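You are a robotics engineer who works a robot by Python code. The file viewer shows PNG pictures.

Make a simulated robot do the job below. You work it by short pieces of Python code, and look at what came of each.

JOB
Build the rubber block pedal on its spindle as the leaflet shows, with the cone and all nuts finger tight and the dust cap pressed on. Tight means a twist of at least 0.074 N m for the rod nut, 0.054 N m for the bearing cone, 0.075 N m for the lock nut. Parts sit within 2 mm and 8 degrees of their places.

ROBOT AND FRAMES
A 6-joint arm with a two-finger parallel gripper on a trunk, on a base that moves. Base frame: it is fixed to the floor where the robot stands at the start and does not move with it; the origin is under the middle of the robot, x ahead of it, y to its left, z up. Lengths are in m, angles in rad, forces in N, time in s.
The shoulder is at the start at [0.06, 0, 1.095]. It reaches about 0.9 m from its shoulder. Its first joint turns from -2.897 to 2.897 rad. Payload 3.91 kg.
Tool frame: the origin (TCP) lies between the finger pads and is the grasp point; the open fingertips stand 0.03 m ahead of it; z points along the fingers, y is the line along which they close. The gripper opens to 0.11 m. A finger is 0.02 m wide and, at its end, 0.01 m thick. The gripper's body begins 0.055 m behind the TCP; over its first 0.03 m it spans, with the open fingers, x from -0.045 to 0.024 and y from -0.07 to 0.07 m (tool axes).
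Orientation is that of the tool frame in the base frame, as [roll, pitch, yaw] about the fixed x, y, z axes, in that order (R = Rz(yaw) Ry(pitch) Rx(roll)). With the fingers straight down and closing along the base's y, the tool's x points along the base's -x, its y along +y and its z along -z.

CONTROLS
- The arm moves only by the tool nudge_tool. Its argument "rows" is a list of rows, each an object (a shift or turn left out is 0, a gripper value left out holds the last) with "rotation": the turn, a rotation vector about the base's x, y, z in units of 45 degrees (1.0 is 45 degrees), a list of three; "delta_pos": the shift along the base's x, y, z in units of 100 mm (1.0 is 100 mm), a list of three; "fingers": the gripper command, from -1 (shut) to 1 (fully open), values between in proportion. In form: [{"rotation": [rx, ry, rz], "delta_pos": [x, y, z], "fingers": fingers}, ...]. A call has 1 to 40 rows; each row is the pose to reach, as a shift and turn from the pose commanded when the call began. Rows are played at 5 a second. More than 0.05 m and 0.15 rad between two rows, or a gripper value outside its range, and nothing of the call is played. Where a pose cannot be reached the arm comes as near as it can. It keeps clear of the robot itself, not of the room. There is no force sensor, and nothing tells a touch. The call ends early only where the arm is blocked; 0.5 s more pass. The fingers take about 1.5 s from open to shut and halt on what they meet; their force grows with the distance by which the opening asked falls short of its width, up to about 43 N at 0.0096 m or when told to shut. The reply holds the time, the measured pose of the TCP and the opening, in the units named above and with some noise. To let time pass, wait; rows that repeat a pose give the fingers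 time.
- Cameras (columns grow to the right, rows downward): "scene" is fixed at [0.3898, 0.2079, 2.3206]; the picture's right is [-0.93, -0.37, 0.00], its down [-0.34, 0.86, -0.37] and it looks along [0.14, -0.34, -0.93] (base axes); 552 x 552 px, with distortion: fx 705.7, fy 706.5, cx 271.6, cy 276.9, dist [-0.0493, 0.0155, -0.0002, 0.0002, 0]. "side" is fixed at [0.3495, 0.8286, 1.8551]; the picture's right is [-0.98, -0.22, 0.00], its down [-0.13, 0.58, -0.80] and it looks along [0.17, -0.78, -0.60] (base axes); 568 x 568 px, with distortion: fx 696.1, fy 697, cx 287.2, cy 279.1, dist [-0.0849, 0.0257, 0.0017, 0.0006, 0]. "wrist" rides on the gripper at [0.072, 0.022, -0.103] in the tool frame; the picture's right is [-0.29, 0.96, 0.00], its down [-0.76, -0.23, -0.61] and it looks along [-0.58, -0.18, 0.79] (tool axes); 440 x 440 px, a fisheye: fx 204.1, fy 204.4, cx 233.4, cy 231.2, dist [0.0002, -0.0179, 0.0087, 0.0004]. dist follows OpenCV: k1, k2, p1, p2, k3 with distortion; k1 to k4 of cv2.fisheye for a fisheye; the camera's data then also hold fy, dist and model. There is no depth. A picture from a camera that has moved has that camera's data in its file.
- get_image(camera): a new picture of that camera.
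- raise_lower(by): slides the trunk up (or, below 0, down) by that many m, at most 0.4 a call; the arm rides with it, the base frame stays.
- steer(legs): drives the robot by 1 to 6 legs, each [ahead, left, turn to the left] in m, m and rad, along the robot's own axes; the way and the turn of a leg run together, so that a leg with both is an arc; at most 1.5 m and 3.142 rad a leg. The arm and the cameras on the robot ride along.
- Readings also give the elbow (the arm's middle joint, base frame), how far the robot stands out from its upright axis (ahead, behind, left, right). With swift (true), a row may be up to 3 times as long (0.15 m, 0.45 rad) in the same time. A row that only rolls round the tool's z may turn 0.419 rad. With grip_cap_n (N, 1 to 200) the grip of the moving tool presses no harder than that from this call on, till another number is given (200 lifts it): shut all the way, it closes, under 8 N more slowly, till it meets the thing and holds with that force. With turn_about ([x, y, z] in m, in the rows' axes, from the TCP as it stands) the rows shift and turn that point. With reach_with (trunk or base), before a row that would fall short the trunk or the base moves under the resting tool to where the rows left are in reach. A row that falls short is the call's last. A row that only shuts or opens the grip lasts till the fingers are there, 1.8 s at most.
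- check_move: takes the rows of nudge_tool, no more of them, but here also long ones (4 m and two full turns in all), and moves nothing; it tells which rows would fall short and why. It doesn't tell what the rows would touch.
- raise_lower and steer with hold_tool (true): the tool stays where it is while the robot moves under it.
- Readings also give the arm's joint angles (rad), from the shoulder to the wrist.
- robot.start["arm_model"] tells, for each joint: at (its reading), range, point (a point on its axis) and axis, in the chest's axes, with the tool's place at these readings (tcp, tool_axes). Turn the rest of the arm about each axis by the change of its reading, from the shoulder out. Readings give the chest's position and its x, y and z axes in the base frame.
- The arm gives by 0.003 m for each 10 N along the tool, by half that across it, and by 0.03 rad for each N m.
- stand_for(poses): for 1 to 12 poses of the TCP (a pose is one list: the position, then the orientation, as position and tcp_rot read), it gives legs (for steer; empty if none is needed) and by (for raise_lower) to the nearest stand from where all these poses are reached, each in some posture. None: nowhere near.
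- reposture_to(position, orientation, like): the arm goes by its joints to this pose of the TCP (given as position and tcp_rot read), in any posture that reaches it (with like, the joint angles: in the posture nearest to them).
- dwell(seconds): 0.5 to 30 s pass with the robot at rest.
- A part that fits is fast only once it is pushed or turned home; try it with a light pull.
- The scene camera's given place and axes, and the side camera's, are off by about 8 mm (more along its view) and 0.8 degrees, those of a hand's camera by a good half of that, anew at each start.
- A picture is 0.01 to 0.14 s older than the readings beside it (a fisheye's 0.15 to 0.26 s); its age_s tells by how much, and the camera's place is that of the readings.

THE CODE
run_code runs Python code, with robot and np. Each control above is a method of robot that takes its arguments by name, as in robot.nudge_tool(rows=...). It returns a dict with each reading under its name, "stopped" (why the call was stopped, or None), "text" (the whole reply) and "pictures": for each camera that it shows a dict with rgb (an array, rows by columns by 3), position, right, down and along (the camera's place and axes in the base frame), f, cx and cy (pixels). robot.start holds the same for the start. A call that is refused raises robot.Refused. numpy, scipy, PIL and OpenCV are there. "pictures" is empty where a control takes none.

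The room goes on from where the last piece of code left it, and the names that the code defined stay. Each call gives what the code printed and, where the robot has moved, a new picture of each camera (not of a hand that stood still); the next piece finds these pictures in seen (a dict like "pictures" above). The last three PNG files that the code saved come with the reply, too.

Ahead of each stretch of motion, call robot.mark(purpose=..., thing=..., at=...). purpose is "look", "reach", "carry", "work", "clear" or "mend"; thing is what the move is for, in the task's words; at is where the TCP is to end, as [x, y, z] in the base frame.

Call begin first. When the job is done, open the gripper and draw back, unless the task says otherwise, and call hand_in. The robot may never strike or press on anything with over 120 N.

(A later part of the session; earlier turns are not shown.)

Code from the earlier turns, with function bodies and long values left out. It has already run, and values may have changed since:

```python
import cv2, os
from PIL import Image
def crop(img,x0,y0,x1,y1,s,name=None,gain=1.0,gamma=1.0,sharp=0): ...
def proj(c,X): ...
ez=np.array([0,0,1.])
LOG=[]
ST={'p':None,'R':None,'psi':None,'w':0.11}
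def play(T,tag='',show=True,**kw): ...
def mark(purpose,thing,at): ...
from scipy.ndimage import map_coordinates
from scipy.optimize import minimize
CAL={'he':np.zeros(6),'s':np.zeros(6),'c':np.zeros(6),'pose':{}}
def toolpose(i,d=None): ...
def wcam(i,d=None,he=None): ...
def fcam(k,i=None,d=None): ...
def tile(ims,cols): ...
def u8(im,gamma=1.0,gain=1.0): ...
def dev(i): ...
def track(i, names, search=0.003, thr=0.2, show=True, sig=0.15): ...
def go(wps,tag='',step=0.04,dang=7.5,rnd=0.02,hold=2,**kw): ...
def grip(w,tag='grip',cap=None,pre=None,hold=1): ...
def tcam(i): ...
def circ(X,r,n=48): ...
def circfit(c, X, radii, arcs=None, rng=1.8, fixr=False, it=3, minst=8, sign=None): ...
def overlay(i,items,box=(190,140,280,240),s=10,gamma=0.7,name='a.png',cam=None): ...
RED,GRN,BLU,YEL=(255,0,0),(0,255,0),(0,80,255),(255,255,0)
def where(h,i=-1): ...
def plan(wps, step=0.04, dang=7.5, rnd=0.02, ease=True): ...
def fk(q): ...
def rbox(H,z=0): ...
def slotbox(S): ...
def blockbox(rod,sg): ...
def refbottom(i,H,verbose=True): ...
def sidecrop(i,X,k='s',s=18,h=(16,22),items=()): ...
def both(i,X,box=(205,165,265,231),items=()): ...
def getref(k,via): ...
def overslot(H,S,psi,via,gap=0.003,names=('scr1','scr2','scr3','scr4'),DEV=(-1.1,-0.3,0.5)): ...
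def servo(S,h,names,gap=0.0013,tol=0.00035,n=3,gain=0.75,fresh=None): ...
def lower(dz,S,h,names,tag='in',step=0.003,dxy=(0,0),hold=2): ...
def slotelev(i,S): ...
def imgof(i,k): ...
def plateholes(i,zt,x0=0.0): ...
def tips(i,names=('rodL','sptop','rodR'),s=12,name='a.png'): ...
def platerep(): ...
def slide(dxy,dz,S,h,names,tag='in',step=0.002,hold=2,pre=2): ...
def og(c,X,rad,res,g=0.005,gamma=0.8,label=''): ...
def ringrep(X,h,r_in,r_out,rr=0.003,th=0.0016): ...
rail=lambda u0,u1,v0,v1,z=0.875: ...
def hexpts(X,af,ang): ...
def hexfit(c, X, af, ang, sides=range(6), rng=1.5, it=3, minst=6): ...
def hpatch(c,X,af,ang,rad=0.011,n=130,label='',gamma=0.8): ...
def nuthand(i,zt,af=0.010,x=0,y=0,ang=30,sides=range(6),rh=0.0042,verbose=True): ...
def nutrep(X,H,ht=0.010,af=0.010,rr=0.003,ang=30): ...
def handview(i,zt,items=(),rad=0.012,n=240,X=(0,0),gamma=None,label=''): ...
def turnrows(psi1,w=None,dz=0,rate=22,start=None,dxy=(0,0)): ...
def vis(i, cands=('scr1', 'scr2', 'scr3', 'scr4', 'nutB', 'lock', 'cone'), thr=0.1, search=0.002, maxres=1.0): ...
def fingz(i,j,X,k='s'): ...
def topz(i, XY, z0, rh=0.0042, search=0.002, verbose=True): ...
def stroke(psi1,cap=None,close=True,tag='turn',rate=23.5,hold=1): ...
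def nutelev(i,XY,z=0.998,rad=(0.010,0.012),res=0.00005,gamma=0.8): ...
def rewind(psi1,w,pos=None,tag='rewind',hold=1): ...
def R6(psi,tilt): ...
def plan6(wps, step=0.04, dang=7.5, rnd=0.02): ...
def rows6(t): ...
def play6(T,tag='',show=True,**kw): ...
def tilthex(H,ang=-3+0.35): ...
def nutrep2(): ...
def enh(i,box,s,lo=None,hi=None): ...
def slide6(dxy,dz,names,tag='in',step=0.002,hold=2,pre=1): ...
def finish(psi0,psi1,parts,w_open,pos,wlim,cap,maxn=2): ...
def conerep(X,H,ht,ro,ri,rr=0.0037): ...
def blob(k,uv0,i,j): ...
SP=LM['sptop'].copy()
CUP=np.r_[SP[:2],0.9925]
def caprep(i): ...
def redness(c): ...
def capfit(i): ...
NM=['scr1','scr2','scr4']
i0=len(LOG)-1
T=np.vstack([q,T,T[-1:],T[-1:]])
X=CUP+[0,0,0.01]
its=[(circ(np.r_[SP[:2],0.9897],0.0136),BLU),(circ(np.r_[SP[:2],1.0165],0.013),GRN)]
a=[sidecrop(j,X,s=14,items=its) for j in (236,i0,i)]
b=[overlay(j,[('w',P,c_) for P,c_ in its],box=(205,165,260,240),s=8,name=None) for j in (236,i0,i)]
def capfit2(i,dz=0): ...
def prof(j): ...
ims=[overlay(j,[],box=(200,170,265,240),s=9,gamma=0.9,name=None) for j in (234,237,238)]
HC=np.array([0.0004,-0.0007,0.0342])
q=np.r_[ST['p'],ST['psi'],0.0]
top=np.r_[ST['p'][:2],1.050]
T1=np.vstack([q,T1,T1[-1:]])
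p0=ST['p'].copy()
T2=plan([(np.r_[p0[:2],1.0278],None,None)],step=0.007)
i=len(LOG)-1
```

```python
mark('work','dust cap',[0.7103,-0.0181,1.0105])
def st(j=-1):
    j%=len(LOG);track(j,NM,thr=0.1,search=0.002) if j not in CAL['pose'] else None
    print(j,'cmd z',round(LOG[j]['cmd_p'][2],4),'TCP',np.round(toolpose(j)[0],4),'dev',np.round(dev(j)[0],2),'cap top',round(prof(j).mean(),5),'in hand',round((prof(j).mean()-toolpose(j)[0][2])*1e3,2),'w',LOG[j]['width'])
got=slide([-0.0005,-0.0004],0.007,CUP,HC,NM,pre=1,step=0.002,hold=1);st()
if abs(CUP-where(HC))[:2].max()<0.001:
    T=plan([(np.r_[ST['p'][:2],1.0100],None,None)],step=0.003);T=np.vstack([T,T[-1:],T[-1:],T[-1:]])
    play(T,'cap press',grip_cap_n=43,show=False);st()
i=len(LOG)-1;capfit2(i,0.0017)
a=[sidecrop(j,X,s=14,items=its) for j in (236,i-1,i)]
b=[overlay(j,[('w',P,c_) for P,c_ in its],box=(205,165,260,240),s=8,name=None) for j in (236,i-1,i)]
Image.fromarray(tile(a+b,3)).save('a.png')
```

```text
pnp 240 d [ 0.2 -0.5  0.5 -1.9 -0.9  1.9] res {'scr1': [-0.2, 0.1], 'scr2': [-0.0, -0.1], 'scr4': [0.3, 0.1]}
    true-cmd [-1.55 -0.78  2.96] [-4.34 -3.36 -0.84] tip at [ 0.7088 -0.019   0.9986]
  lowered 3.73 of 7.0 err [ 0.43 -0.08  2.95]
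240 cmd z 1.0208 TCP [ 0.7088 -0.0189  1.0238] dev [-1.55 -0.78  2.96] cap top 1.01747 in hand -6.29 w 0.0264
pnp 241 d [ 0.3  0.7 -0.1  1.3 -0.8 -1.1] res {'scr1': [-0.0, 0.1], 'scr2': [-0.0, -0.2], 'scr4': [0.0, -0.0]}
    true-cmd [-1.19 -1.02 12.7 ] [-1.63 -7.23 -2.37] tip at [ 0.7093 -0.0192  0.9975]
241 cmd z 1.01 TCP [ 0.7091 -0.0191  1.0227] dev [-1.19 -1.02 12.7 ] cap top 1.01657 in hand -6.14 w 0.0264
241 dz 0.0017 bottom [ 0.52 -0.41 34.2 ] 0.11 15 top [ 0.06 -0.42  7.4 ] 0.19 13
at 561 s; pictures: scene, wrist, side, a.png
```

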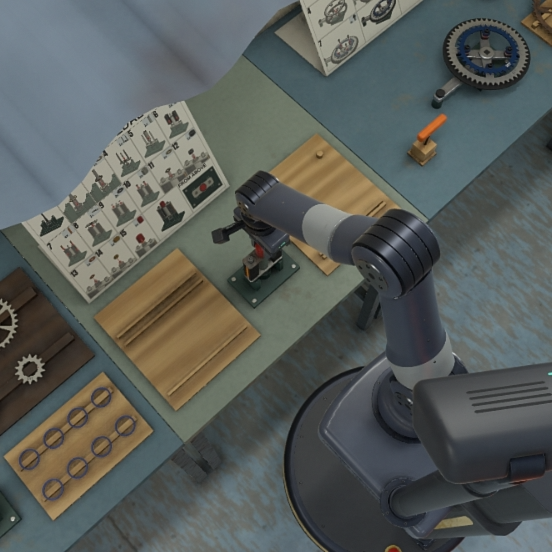

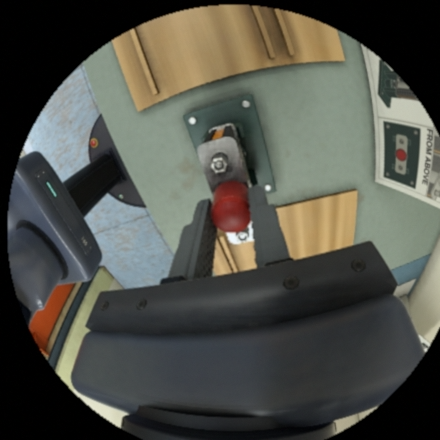

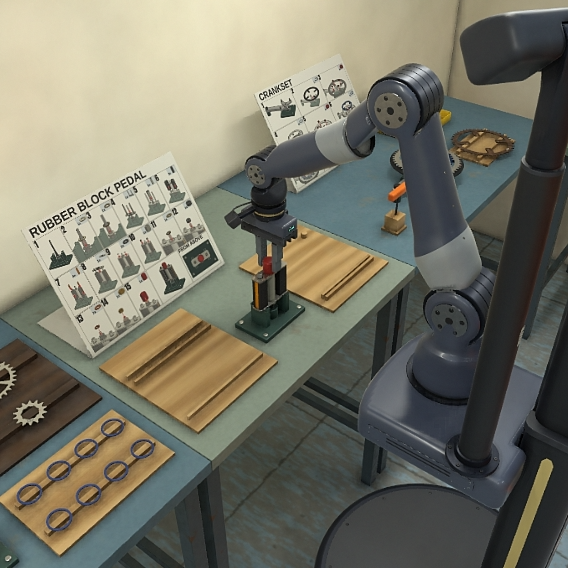

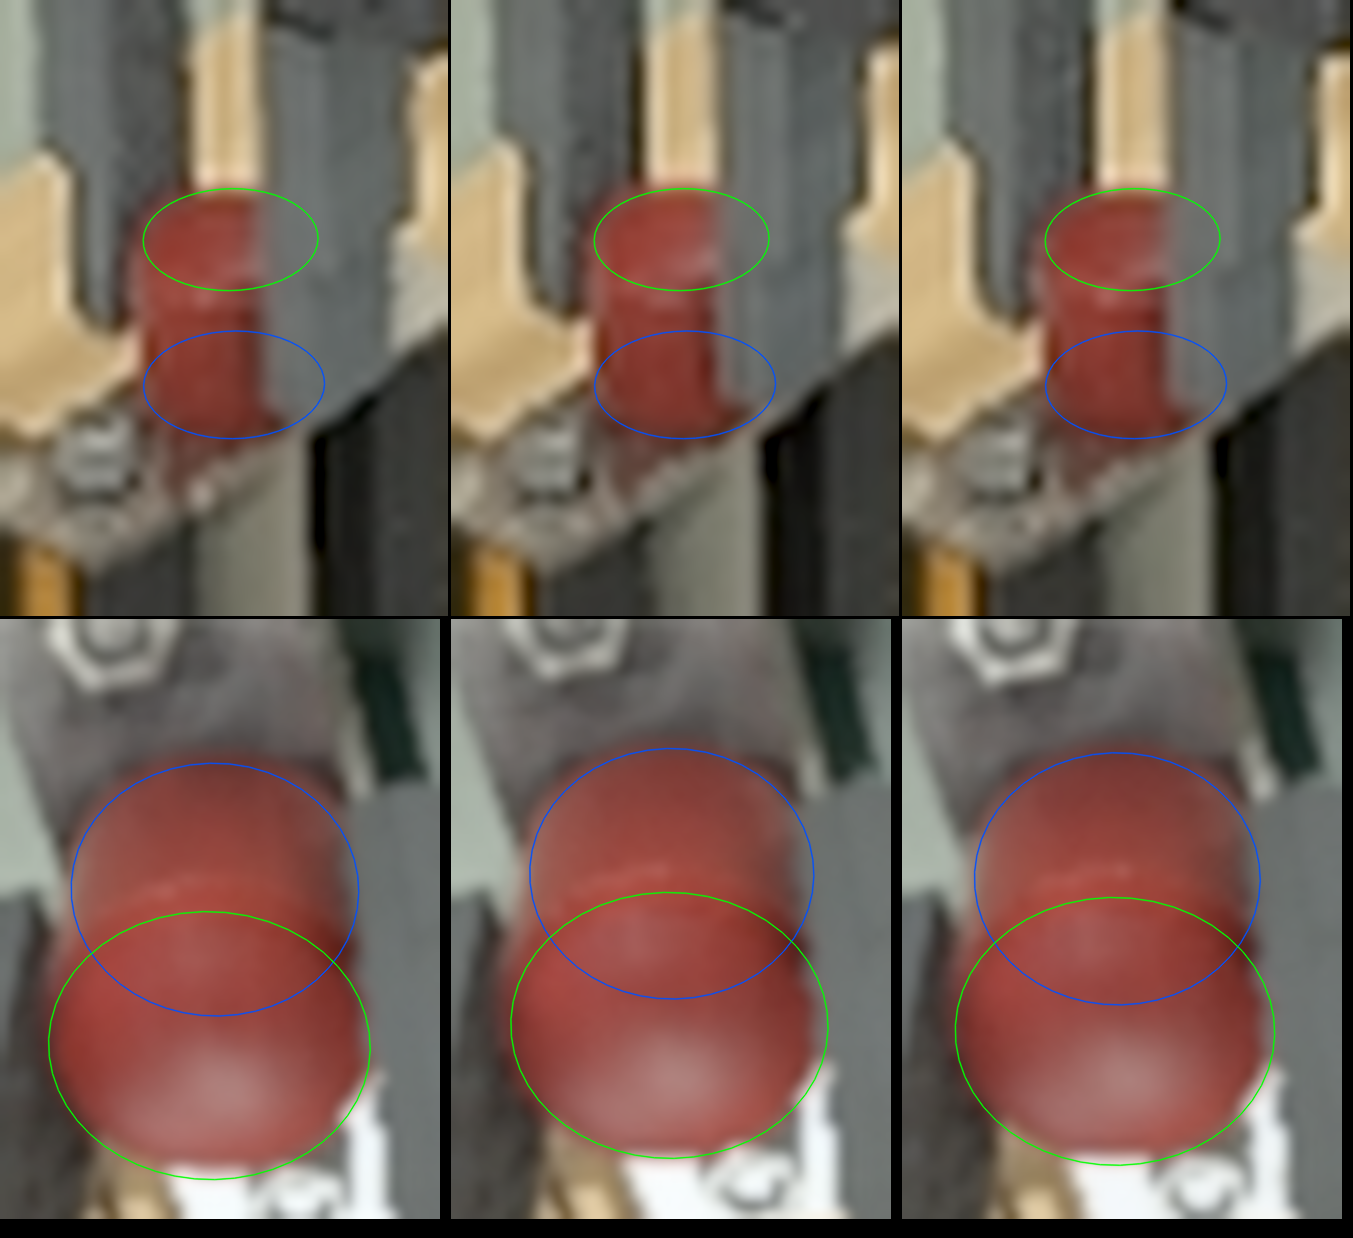

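```python
T=plan([(np.r_[ST['p'][:2],1.0212],None,None)],step=0.004);T=np.vstack([T,T[-1:]])
play(T,'cap unload',show=False);st()
q=np.r_[ST['p'],ST['psi'],0.0]
play(np.array([q,q,q,q]),'cap light grip',grip_cap_n=1,show=False);st()
if LOG[-1]['width']>0.0273:
    mark('work','dust cap',np.r_[ST['p'][:2],1.0262])
    T=plan([(np.r_[ST['p'][:2],1.0262],None,None)],step=0.0013);T=np.vstack([T,T[-1:],T[-1:]])
    play(T,'cap pull',show=False);st()
i=len(LOG)-1
a=[sidecrop(j,X,s=14,items=its) for j in (241,i-1,i)]
b=[overlay(j,[('w',P,c_) for P,c_ in its],box=(205,165,260,240),s=8,name=None) for j in (241,i-1,i)]
Image.fromarray(tile(a+b,3)).save('a.png')
```

```text
pnp 242 d [ 0.6  0.2  0.2  0.  -1.6 -0.9] res {'scr1': [-0.0, 0.0], 'scr2': [-0.0, -0.2], 'scr4': [0.1, 0.1]}
    true-cmd [-1.34 -1.08  1.55] [-3.07 -5.11 -2.8 ] tip at [ 0.7091 -0.0193  0.9976]
242 cmd z 1.0212 TCP [ 0.709  -0.0192  1.0228] dev [-1.34 -1.08  1.55] cap top 1.01663 in hand -6.12 w 0.0264
pnp 243 d [ 0.7  0.3  0.2  0.7 -1.5  0.7] res {'scr1': [0.0, 0.1], 'scr2': [-0.1, -0.1], 'scr4': [0.1, -0.0]}
    true-cmd [-1.47 -1.21  1.33] [ 2.74 -2.1  -1.1 ] tip at [ 0.7089 -0.0192  0.9973]
243 cmd z 1.0212 TCP [ 0.7088 -0.0193  1.0225] dev [-1.47 -1.21  1.33] cap top 1.01647 in hand -6.06 w 0.0272
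at 563 s; pictures: scene, wrist, side, a.png
```

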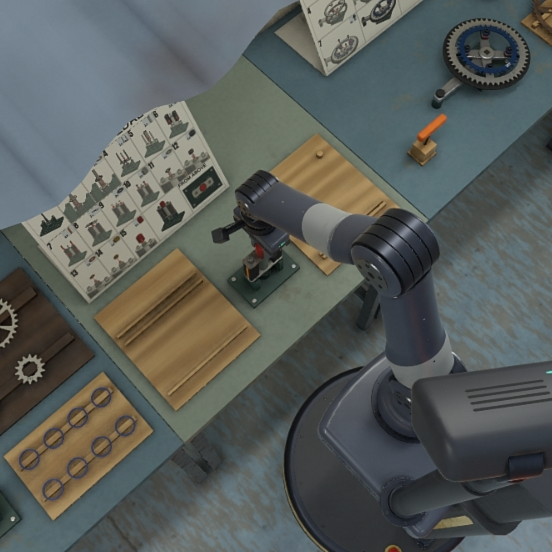

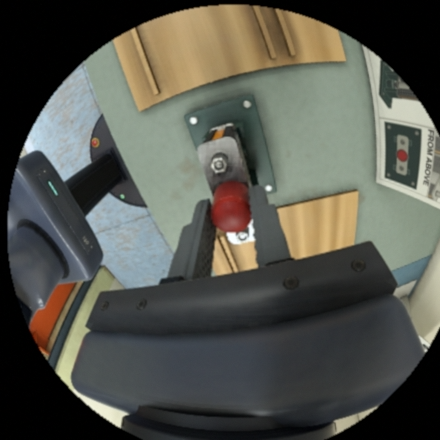

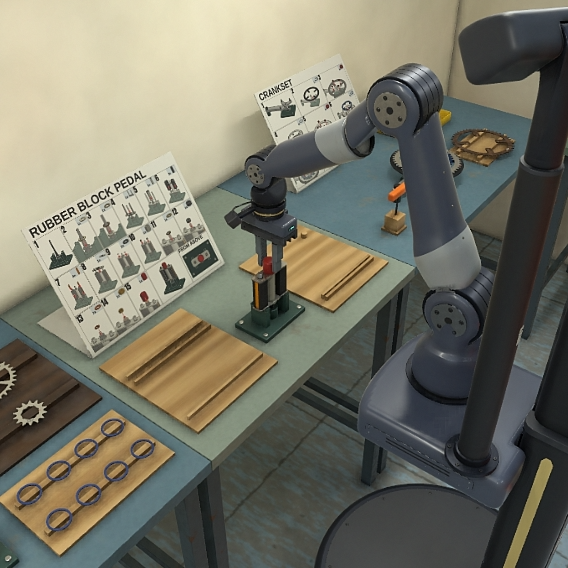

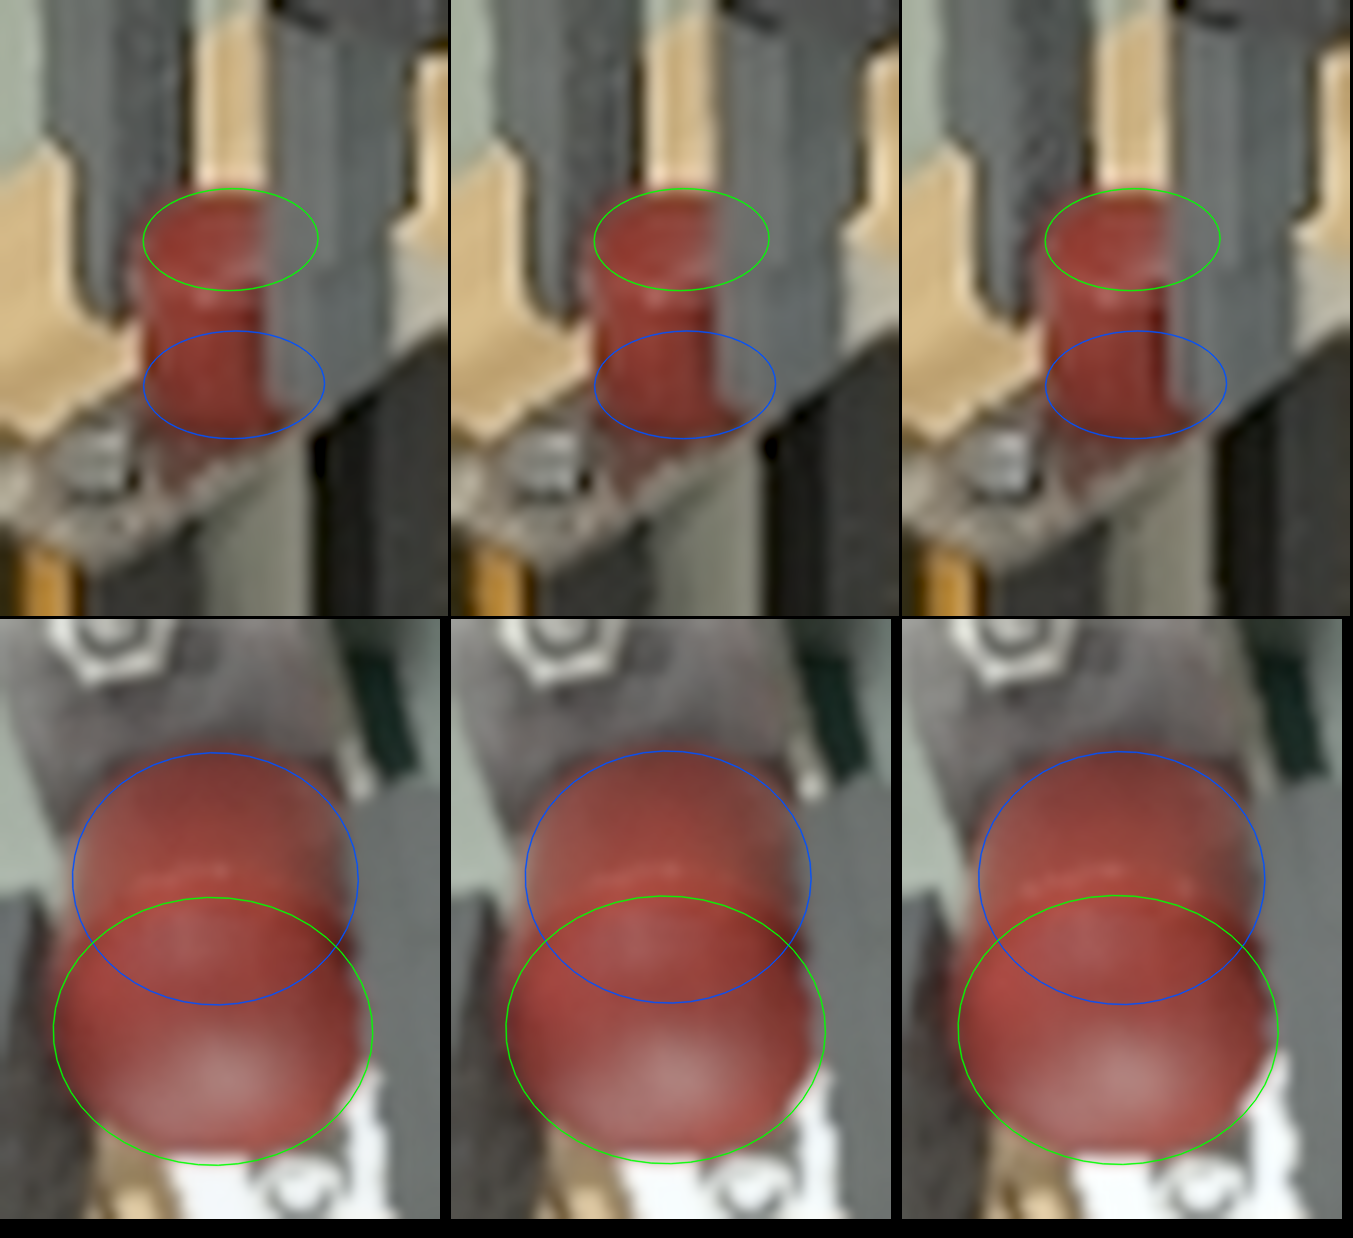

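```python
mark('work','dust cap',np.r_[ST['p'][:2],1.0245])
zs0=toolpose(-1)[0][2]
for zc in (1.0230,1.0242):
    T=plan([(np.r_[ST['p'][:2],zc],None,None)],step=0.001);T=np.vstack([T,T[-1:]])
    play(T,'cap pull',show=False);st()
    if prof(len(LOG)-1).mean()>1.0171 or toolpose(-1)[0][2]-zs0>0.0012 or dev(-1)[0][2]<-0.6:break
i=len(LOG)-1
a=[sidecrop(j,X,s=14,items=its) for j in (243,i-1,i)]
b=[overlay(j,[('w',P,c_) for P,c_ in its],box=(205,165,260,240),s=8,name=None) for j in (243,i-1,i)]
Image.fromarray(tile(a+b,3)).save('a.png')
```

```text
pnp 244 d [ 0.6  0.3  0.1  0.4 -1.4  1. ] res {'scr1': [-0.1, -0.0], 'scr2': [0.0, -0.0], 'scr4': [0.1, 0.0]}
    true-cmd [-1.64 -1.3  -0.51] [ 2.29 -1.88 -0.65] tip at [ 0.7087 -0.0193  0.9973]
244 cmd z 1.023 TCP [ 0.7087 -0.0194  1.0225] dev [-1.64 -1.3  -0.51] cap top 1.01657 in hand -5.92 w 0.0273
pnp 245 d [ 0.2  0.1 -0.3  0.3 -0.5  1.4] res {'scr1': [-0.1, 0.0], 'scr2': [0.0, 0.0], 'scr4': [0.1, -0.1]}
    true-cmd [-0.4  -1.07 -0.07] [1.7  0.62 0.15] tip at [ 0.7099 -0.0191  0.9989]
245 cmd z 1.0242 TCP [ 0.7099 -0.0192  1.0241] dev [-0.4  -1.07 -0.07] cap top 1.0177 in hand -6.43 w 0.0273
at 565 s; pictures: scene, wrist, side, a.png
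```

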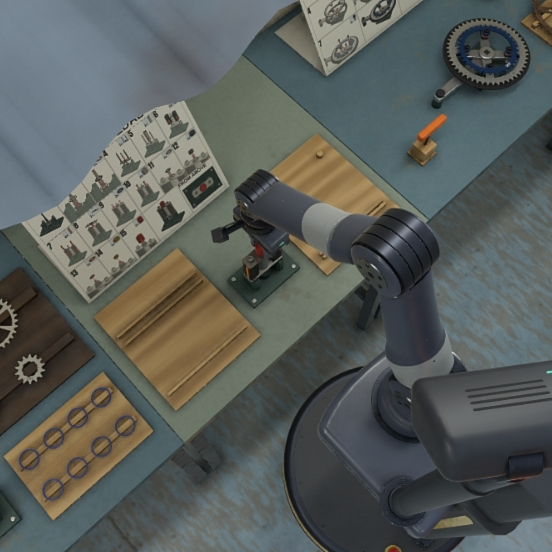

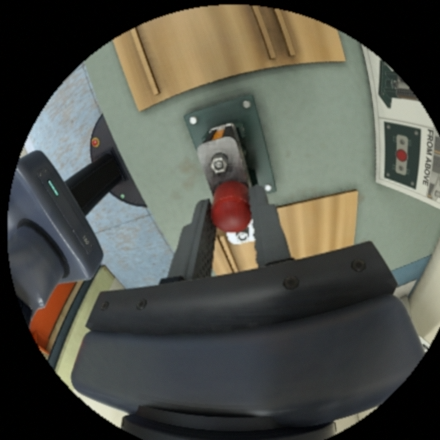

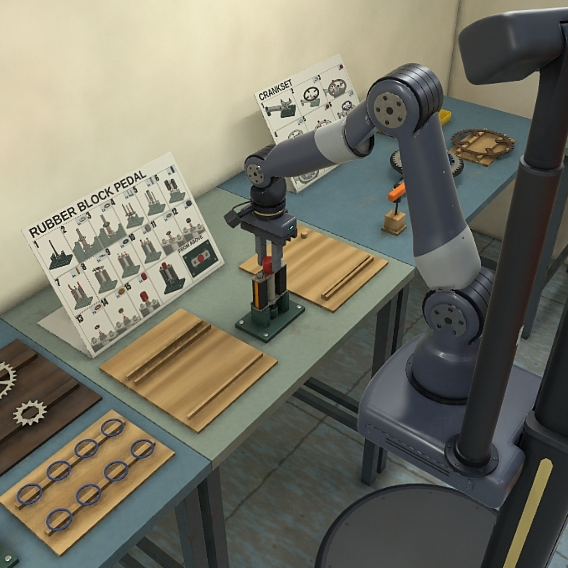

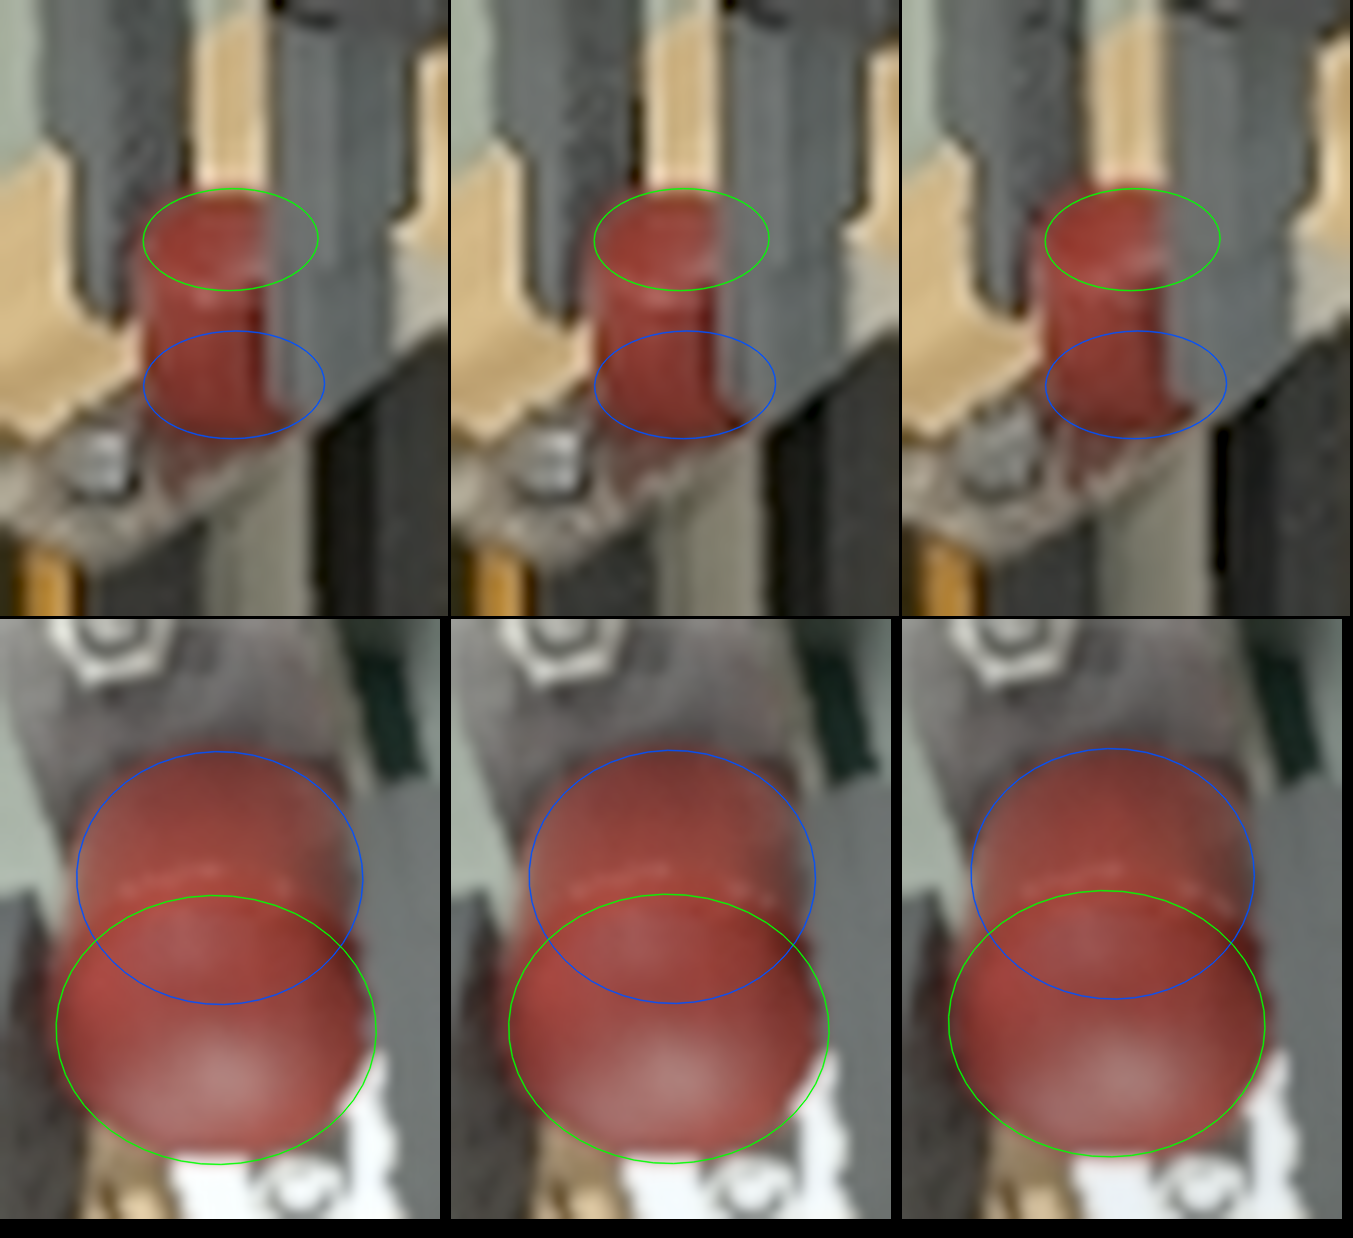

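```python
js=[229,233,234,235,236,237,238,239,240,241,242,243,244,245]
c=fcam('s',229);cc=proj(c,np.r_[SP[:2],0.97])[0];print(cc)
ims=[]
for j in [233,235,236,238,240,241,244,245]:
    im=crop(LOG[j]['s']['rgb'],246,250,294,316,9,gamma=0.8)
    for y in range(0,im.shape[0],45):cv2.line(im,(0,y),(im.shape[1],y),(0,255,255),1) if False else None
    cv2.putText(im,str(j),(5,16),0,0.6,BLU,2);ims.append(im)
Image.fromarray(tile(ims,4)).save('a.png')
def reg(a,b,box):
    x0,y0,x1,y1=box;gy,gx=np.mgrid[y0:y1,x0:x1].astype(float)
    A=a[y0:y1,x0:x1].astype(float);A=A-A.mean((0,1))
    def f(d):
        Bm=np.stack([map_coordinates(b[...,k].astype(float),[gy+d[1],gx+d[0]],order=3,mode='nearest') for k in range(3)],-1) if False else np.stack([map_coordinates(b[y0-6:y1+6,x0-6:x1+6,k].astype(float),[gy-y0+6+d[1],gx-x0+6+d[0]],order=3,mode='nearest') for k in range(3)],-1)
        Bm=Bm-Bm.mean((0,1));return 1-(A*Bm).sum()/np.sqrt((A*A).sum()*(Bm*Bm).sum())
    s=minimize(f,[0,0],method='Nelder-Mead',options={'xatol':0.01,'fatol':1e-6,'initial_simplex':np.array([[0,0],[0.5,0],[0,0.5]])});return np.round(s.x,2),round(s.fun,3)
boxes={'plateL':(250,269,263,282),'reflbot':(251,298,266,312),'blockR':(274,278,291,300),'base':(236,318,250,332)}
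for j in js:
    print(j,{k:tuple(reg(LOG[233]['s']['rgb'],LOG[j]['s']['rgb'],b)[0]) for k,b in boxes.items()}.__repr__().replace('np.float64',''))
for nm,d in (('u',[0.001,0,0]),('v',[0,0.001,0]),('z',[0,0,0.001])):print(nm,proj(c,SP+d)[0]-proj(c,SP)[0])
```

```text
[269.3978 277.4406]
229 {'plateL': ((-0.1), (-0.02)), 'reflbot': ((0.02), (-0.02)), 'blockR': ((-0.01), (-0.0)), 'base': ((-0.01), (0.01))}
233 {'plateL': ((0.0), (0.0)), 'reflbot': ((0.0), (0.0)), 'blockR': ((0.0), (0.0)), 'base': ((0.0), (0.0))}
234 {'plateL': ((-0.03), (-0.03)), 'reflbot': ((-0.0), (0.02)), 'blockR': ((-0.01), (-0.01)), 'base': ((0.0), (0.0))}
235 {'plateL': ((-0.17), (0.0)), 'reflbot': ((-0.05), (0.05)), 'blockR': ((-0.05), (-0.01)), 'base': ((0.0), (-0.0))}
236 {'plateL': ((-0.21), (0.02)), 'reflbot': ((-0.05), (0.05)), 'blockR': ((-0.08), (0.0)), 'base': ((-0.0), (0.0))}
237 {'plateL': ((-0.26), (-0.07)), 'reflbot': ((-0.05), (-0.01)), 'blockR': ((-0.12), (-0.04)), 'base': ((0.0), (0.0))}
238 {'plateL': ((-0.05), (0.02)), 'reflbot': ((0.03), (-0.02)), 'blockR': ((-0.06), (-0.05)), 'base': ((0.0), (-0.0))}
239 {'plateL': ((-0.07), (0.03)), 'reflbot': ((0.03), (-0.03)), 'blockR': ((-0.06), (-0.04)), 'base': ((0.0), (-0.0))}
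240 {'plateL': ((0.0), (0.06)), 'reflbot': ((0.02), (0.01)), 'blockR': ((-0.05), (-0.05)), 'base': ((0.01), (-0.0))}
241 {'plateL': ((0.04), (0.08)), 'reflbot': ((0.03), (0.03)), 'blockR': ((-0.04), (-0.01)), 'base': ((-0.0), (0.0))}
242 {'plateL': ((0.05), (0.1)), 'reflbot': ((0.06), (0.02)), 'blockR': ((-0.03), (-0.02)), 'base': ((-0.0), (0.0))}
243 {'plateL': ((0.07), (0.12)), 'reflbot': ((0.13), (0.06)), 'blockR': ((-0.01), (-0.0)), 'base': ((0.01), (-0.0))}
244 {'plateL': ((0.2), (0.11)), 'reflbot': ((0.22), (-0.0)), 'blockR': ((0.03), (-0.0)), 'base': ((0.0), (0.0))}
245 {'plateL': ((-0.26), (-0.28)), 'reflbot': ((-0.04), (-0.13)), 'blockR': ((-0.19), (-0.4)), 'base': ((-0.0), (0.0))}
u [-0.3756 -0.1685]
v [-0.2984  0.2243]
z [-0.0093 -0.3901]
at 565 s; pictures: a.png
```

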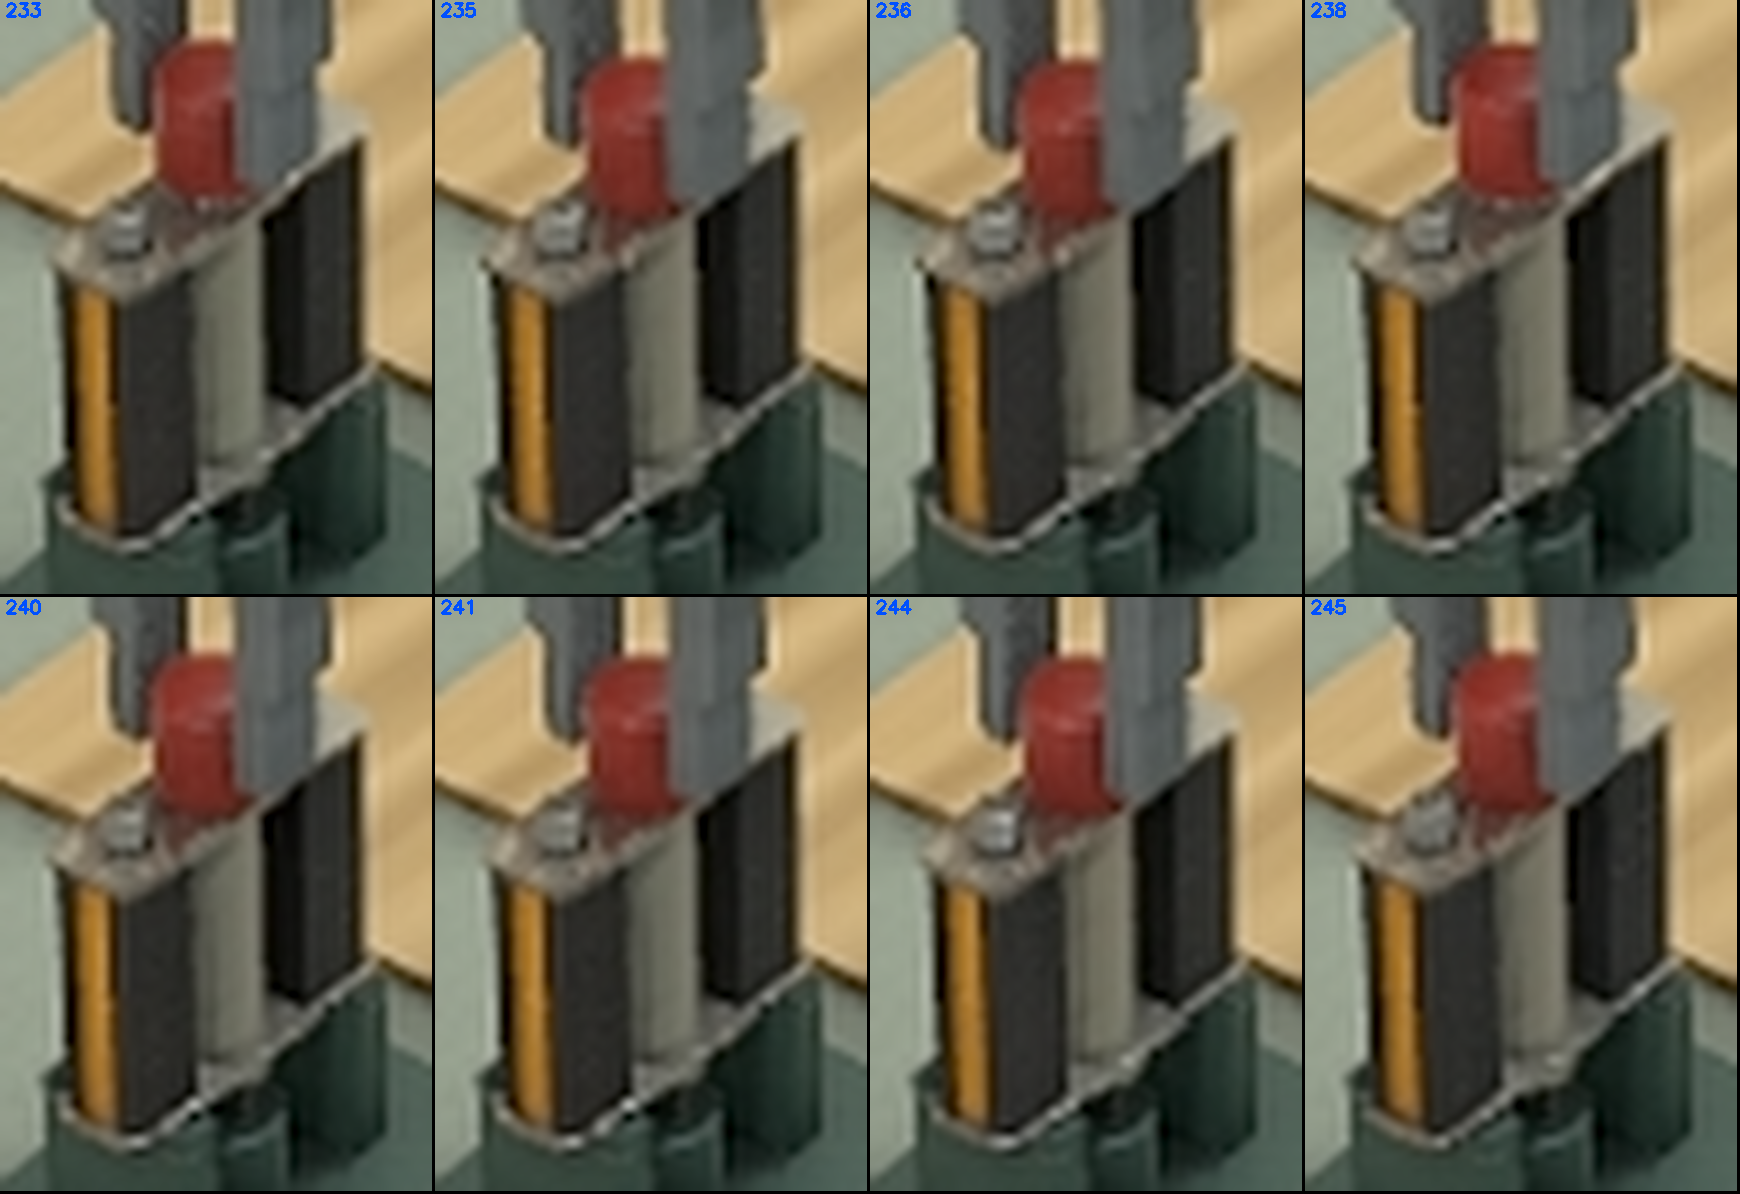

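```python
print([(j,LOG[j]['tag']) for j in range(0,40)])
# cap versus plate, side camera and wrist camera
for j in (240,241,242,243,244,245):
    a=LOG[242]['s']['rgb'];b=LOG[j]['s']['rgb']
    print(j,'cap',reg(a,b,(262,254,271,272)),'captop',reg(a,b,(266,253,271,260)),'nutL',reg(a,b,(255,270,264,280)),'plate end',reg(a,b,(250,276,262,286)),'blockR',reg(a,b,(274,278,291,300)),'lower plateR',reg(a,b,(272,289,289,303)),'lower plateL',reg(a,b,(250,303,268,314)))
for j in (241,242,243,244,245):
    a=LOG[242]['w']['rgb'];b=LOG[j]['w']['rgb']
    print(j,'wrist: cap top',reg(a,b,(216,203,248,228)),'nutL',reg(a,b,(208,152,230,174)),'nutR',reg(a,b,(230,234,252,245)),'scr',reg(a,b,(240,96,256,112)))
```

```text
[(0, 'after steer'), (1, 'way1'), (2, 'way2'), (3, 'seal hover'), (4, 'seal down'), (5, 'rest'), (6, 'seal touch'), (7, 'seal grip'), (8, 'seal over spindle'), (9, 'seal on spindle'), (10, 'seal release'), (11, 'bigret hover'), (12, 'bigret down'), (13, 'bigret grip'), (14, 'bigret over spindle'), (15, 'settle'), (16, 'bigret at tip'), (17, 'bigret low'), (18, 'bigret release'), (19, 'to rods'), (20, 'rods hover'), (21, 'rods down'), (22, 'rods grip'), (23, 'plate over spindle'), (24, 'plate low'), (25, 'plate seat'), (26, 'plate press'), (27, 'plate release'), (28, 'above rods'), (29, 'barrel hover'), (30, 'barrel down'), (31, 'barrel grip'), (32, 'barrel over spindle'), (33, 'barrel mid'), (34, 'barrel near'), (35, 'barrel seat'), (36, 'barrel release'), (37, 'above barrel'), (38, 'blk1 hover'), (39, 'blk1 down')]
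240 cap (array([ 0.1 , -0.27]), np.float64(0.018)) captop (array([ 0.13, -0.26]), np.float64(0.004)) nutL (array([-0.04, -0.04]), np.float64(0.014)) plate end (array([-0.03, -0.05]), np.float64(0.008)) blockR (array([-0.01, -0.03]), np.float64(0.002)) lower plateR (array([-0.02, -0.01]), np.float64(0.01)) lower plateL (array([-0.03, -0.  ]), np.float64(0.015))
241 cap (array([-0., -0.]), np.float64(0.001)) captop (array([-0.,  0.]), np.float64(0.0)) nutL (array([-0.05, -0.  ]), np.float64(0.009)) plate end (array([ 0.01, -0.03]), np.float64(0.005)) blockR (array([-0.01,  0.  ]), np.float64(0.002)) lower plateR (array([-0.03,  0.03]), np.float64(0.007)) lower plateL (array([-0.03,  0.01]), np.float64(0.013))
242 cap (array([0., 0.]), np.float64(0.0)) captop (array([0., 0.]), np.float64(-0.0)) nutL (array([0., 0.]), np.float64(0.0)) plate end (array([0., 0.]), np.float64(-0.0)) blockR (array([0., 0.]), np.float64(-0.0)) lower plateR (array([0., 0.]), np.float64(-0.0)) lower plateL (array([0., 0.]), np.float64(-0.0))
243 cap (array([ 0.03, -0.01]), np.float64(0.007)) captop (array([0.02, 0.04]), np.float64(0.001)) nutL (array([-0.01,  0.02]), np.float64(0.011)) plate end (array([0.1 , 0.01]), np.float64(0.013)) blockR (array([0.03, 0.03]), np.float64(0.004)) lower plateR (array([0.04, 0.07]), np.float64(0.022)) lower plateL (array([0.03, 0.11]), np.float64(0.019))
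244 cap (array([ 0.06, -0.05]), np.float64(0.012)) captop (array([0.05, 0.01]), np.float64(0.001)) nutL (array([ 0.11, -0.03]), np.float64(0.024)) plate end (array([ 0.24, -0.  ]), np.float64(0.023)) blockR (array([0.06, 0.03]), np.float64(0.004)) lower plateR (array([0.07, 0.07]), np.float64(0.019)) lower plateL (array([0.08, 0.11]), np.float64(0.047))
245 cap (array([-0.24, -0.47]), np.float64(0.027)) captop (array([-0.27, -0.37]), np.float64(0.021)) nutL (array([-0.07, -0.5 ]), np.float64(0.05)) plate end (array([-0.16, -0.42]), np.float64(0.021)) blockR (array([-0.16, -0.37]), np.float64(0.011)) lower plateR (array([-0.19, -0.42]), np.float64(0.037)) lower plateL (array([-0.1 , -0.18]), np.float64(0.05))
241 wrist: cap top (array([0.01, 0.03]), np.float64(0.001)) nutL (array([-0.01, -0.05]), np.float64(0.007)) nutR (array([0.02, 0.08]), np.float64(0.004)) scr (array([-0.28,  0.23]), np.float64(0.006))
242 wrist: cap top (array([0., 0.]), np.float64(0.0)) nutL (array([0., 0.]), np.float64(0.0)) nutR (array([0., 0.]), np.float64(0.0)) scr (array([0., 0.]), np.float64(0.0))
243 wrist: cap top (array([-0.05, -0.1 ]), np.float64(0.005)) nutL (array([-0.03, -0.01]), np.float64(0.011)) nutR (array([0.02, 0.09]), np.float64(0.014)) scr (array([0.75, 0.46]), np.float64(0.004))
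244 wrist: cap top (array([-0.06, -0.09]), np.float64(0.005)) nutL (array([-0.02,  0.02]), np.float64(0.015)) nutR (array([0.02, 0.06]), np.float64(0.013)) scr (array([0.97, 0.4 ]), np.float64(0.005))
245 wrist: cap top (array([-0.05, -0.09]), np.float64(0.006)) nutL (array([-0.01, -0.01]), np.float64(0.015)) nutR (array([0.04, 0.08]), np.float64(0.013)) scr (array([0.3 , 0.59]), np.float64(0.005))
at 565 s; pictures: none, as the robot has not moved
```

```python
mark('work','dust cap',np.r_[ST['p'][:2],1.0208])
T=plan([(np.r_[ST['p'][:2],1.0208],None,None)],step=0.0015);T=np.vstack([T,T[-1:]])
play(T,'cap ease',show=False);st()
mark('clear','dust cap',ST['p'])
grip(0.045,'cap release',hold=1);st()
for j in (len(LOG)-2,len(LOG)-1):
    a=LOG[242]['s']['rgb'];b=LOG[j]['s']['rgb']
    print(j,'captop',reg(a,b,(266,253,271,260)),'nutL',reg(a,b,(255,270,264,280)),'plate end',reg(a,b,(250,276,262,286)),'blockR',reg(a,b,(274,278,291,300)),'lower plateR',reg(a,b,(272,289,289,303)),'lower plateL',reg(a,b,(250,303,268,314)))
    a=LOG[233]['s']['rgb']
    print('   vs 233','nutL',reg(a,b,(255,270,264,280)),'plate end',reg(a,b,(250,276,262,286)),'blockR',reg(a,b,(274,278,291,300)),'lower plateR',reg(a,b,(272,289,289,303)),'lower plateL',reg(a,b,(250,303,268,314)))
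i=len(LOG)-1
a=[sidecrop(j,X,s=14,items=its) for j in (242,i-1,i)]
b=[overlay(j,[('w',P,c_) for P,c_ in its],box=(205,165,260,240),s=8,name=None) for j in (242,i-1,i)]
Image.fromarray(tile(a+b,3)).save('a.png')
```

```text
pnp 246 d [-0.  -0.3  0.3 -1.3 -0.1  1.5] res {'scr1': [-0.2, 0.1], 'scr2': [-0.0, -0.1], 'scr4': [0.2, 0.1]}
    true-cmd [-1.48 -1.07  1.66] [-2.2  -1.55 -0.36] tip at [ 0.7089 -0.0192  0.9973]
246 cmd z 1.0208 TCP [ 0.7088 -0.0192  1.0225] dev [-1.48 -1.07  1.66] cap top 1.0166 in hand -5.86 w 0.0273
247 cap release t 567.0 cmd [ 0.7103 -0.0181  1.0208] -90.0 read-cmd mm [-1.29  0.29  0.  ] mrad [ 1.  -1.6 -3.8] w 0.0458 j [-0.038, 0.506, 0.0, 1.614, 0.0, 1.021, 1.604] chest z 1.0939
    cam in cmd tool [  72.59   18.56 -102.5 ]  in read tool [  72.47   19.74 -102.4 ] rot [  451.2   606.1 -1791.7] [  451.9   607.  -1787.4]
pnp 247 d [ 0.1 -0.2 -0.  -0.6 -0.3 -0.8] res {'scr1': [0.0, 0.1], 'scr2': [-0.0, -0.1]}
    true-cmd [-1.91  0.22 -0.02] [-1.52 -1.67 -2.93] tip at [ 0.7084 -0.0179  0.9956]
247 cmd z 1.0208 TCP [ 0.7084 -0.0179  1.0208] dev [-1.91  0.22 -0.02] cap top 1.01653 in hand -4.25 w 0.0458
246 captop (array([0.03, 0.  ]), np.float64(0.001)) nutL (array([ 0.19, -0.05]), np.float64(0.032)) plate end (array([ 0.32, -0.  ]), np.float64(0.033)) blockR (array([0.11, 0.03]), np.float64(0.004)) lower plateR (array([0.1 , 0.06]), np.float64(0.026)) lower plateL (array([0.12, 0.15]), np.float64(0.048))
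   vs 233 nutL (array([0.29, 0.12]), np.float64(0.048)) plate end (array([0.37, 0.15]), np.float64(0.03)) blockR (array([ 0.08, -0.01]), np.float64(0.004)) lower plateR (array([0.07, 0.02]), np.float64(0.025)) lower plateL (array([0.18, 0.17]), np.float64(0.063))
247 captop (array([ 1.28, -0.01]), np.float64(0.255)) nutL (array([ 0.18, -0.12]), np.float64(0.047)) plate end (array([0.34, 0.05]), np.float64(0.078)) blockR (array([0.09, 0.03]), np.float64(0.004)) lower plateR (array([0.09, 0.05]), np.float64(0.018)) lower plateL (array([0.14, 0.09]), np.float64(0.044))
   vs 233 nutL (array([0.28, 0.03]), np.float64(0.056)) plate end (array([0.38, 0.17]), np.float64(0.075)) blockR (array([ 0.06, -0.01]), np.float64(0.004)) lower plateR (array([0.06, 0.02]), np.float64(0.018)) lower plateL (array([0.2 , 0.11]), np.float64(0.056))
at 567 s; pictures: scene, wrist, side, a.png
```

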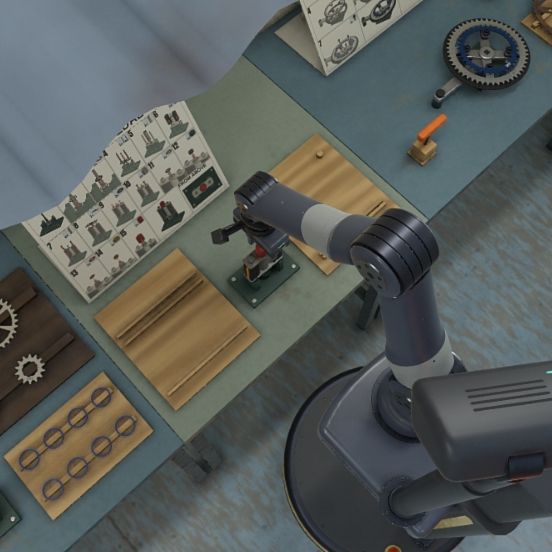

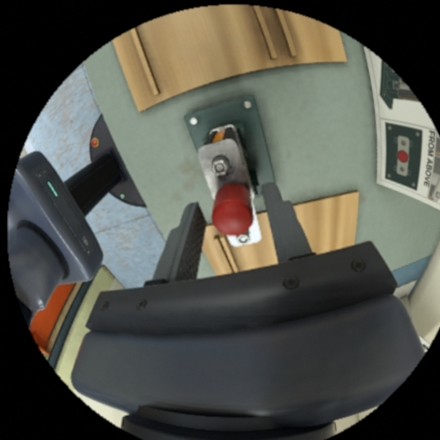

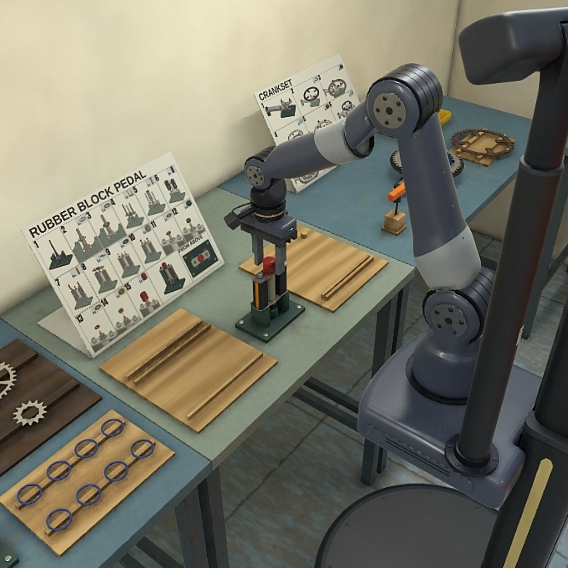

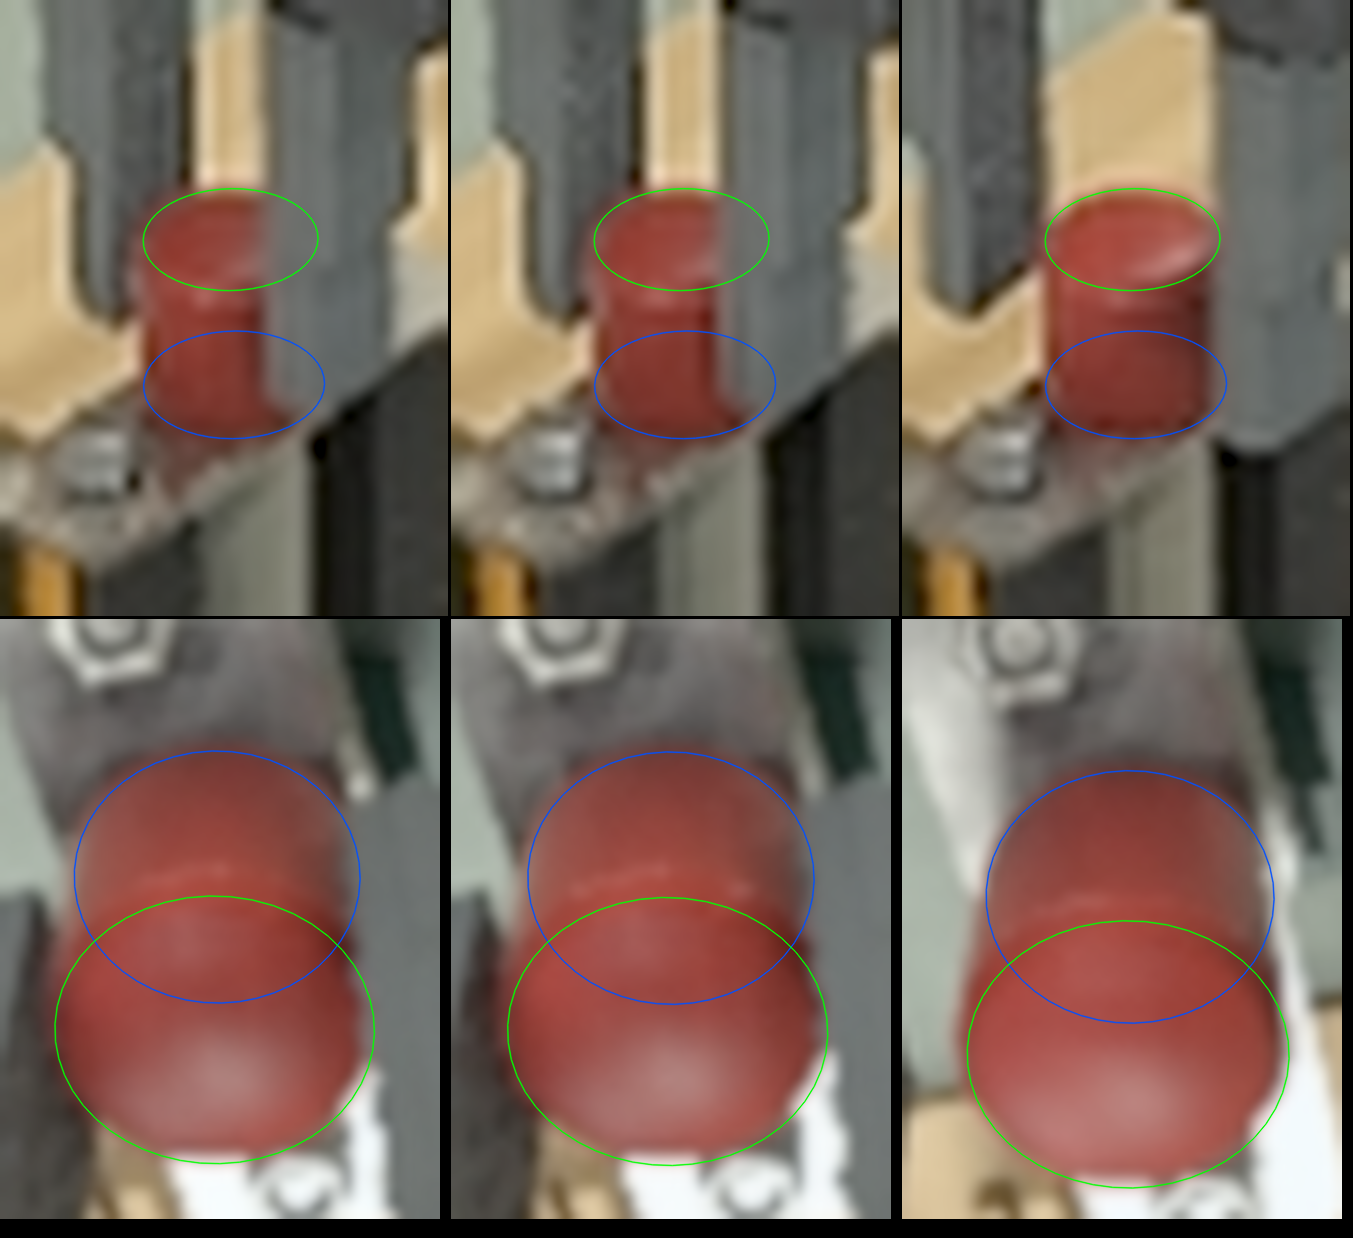

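```python
up_=np.array([0.685,-0.018,1.14])
mark('clear','dust cap',up_)
e=go([(ST['p']+[0,0,0.05],None,0.05,0.02),(up_,None,0.07,0.03)],'clear',rnd=0.025,hold=1)
i=len(LOG)-1
a=LOG[247]['s']['rgb'];b=LOG[i]['s']['rgb']
print('cap',reg(a,b,(264,254,275,272)),'blockR',reg(a,b,(274,283,291,300)),'cap top',prof(i))
ims=[crop(LOG[i]['s']['rgb'],228,240,312,345,8,gamma=0.8)]
c=fcam('c',i);cc=proj(c,np.r_[SP[:2],0.94])[0].round().astype(int);ims.append(crop(LOG[i]['c']['rgb'],cc[0]-35,cc[1]-40,cc[0]+35,cc[1]+44,10,gamma=0.8))
c=wcam(i);cc=proj(c,np.r_[SP[:2],0.96])[0].round().astype(int);ims.append(crop(LOG[i]['w']['rgb'],cc[0]-35,cc[1]-55,cc[0]+35,cc[1]+50,8,gamma=0.8))
Image.fromarray(tile(ims,3)[:, :1990]).save('a.png')
# before / after of the whole bench
Image.fromarray(np.hstack([cv2.resize(u8(LOG[0]['s']['rgb'],0.9),(900,900),interpolation=cv2.INTER_CUBIC),cv2.resize(u8(LOG[i]['s']['rgb'],0.9),(900,900),interpolation=cv2.INTER_CUBIC)])).save('b.png')
Image.fromarray(np.hstack([cv2.resize(u8(LOG[0]['c']['rgb'],0.9),(900,900),interpolation=cv2.INTER_CUBIC),cv2.resize(u8(LOG[i]['c']['rgb'],0.9),(900,900),interpolation=cv2.INTER_CUBIC)])).save('c.png')
```

```text
248 clear t 569.4 cmd [ 0.685 -0.018  1.14 ] -90.0 read-cmd mm [ 0.29 -2.22  0.  ] mrad [ 3.  -1.6 -3.8] w 0.0695 j [-0.035, 0.295, 0.0, 1.508, 0.002, 1.337, 1.599] chest z 1.0939
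    cam in cmd tool [  69.82   21.48 -101.6 ]  in read tool [  72.42   21.08 -101.35] rot [  449.2   604.5 -1792.7] [  451.7   606.8 -1788.1]
cap (array([0.08, 0.03]), np.float64(0.051)) blockR (array([0., 0.]), np.float64(0.0)) cap top [1.0162 1.0163 1.0164]
at 569 s; pictures: scene, wrist, side, a.png, b.png, c.png
```

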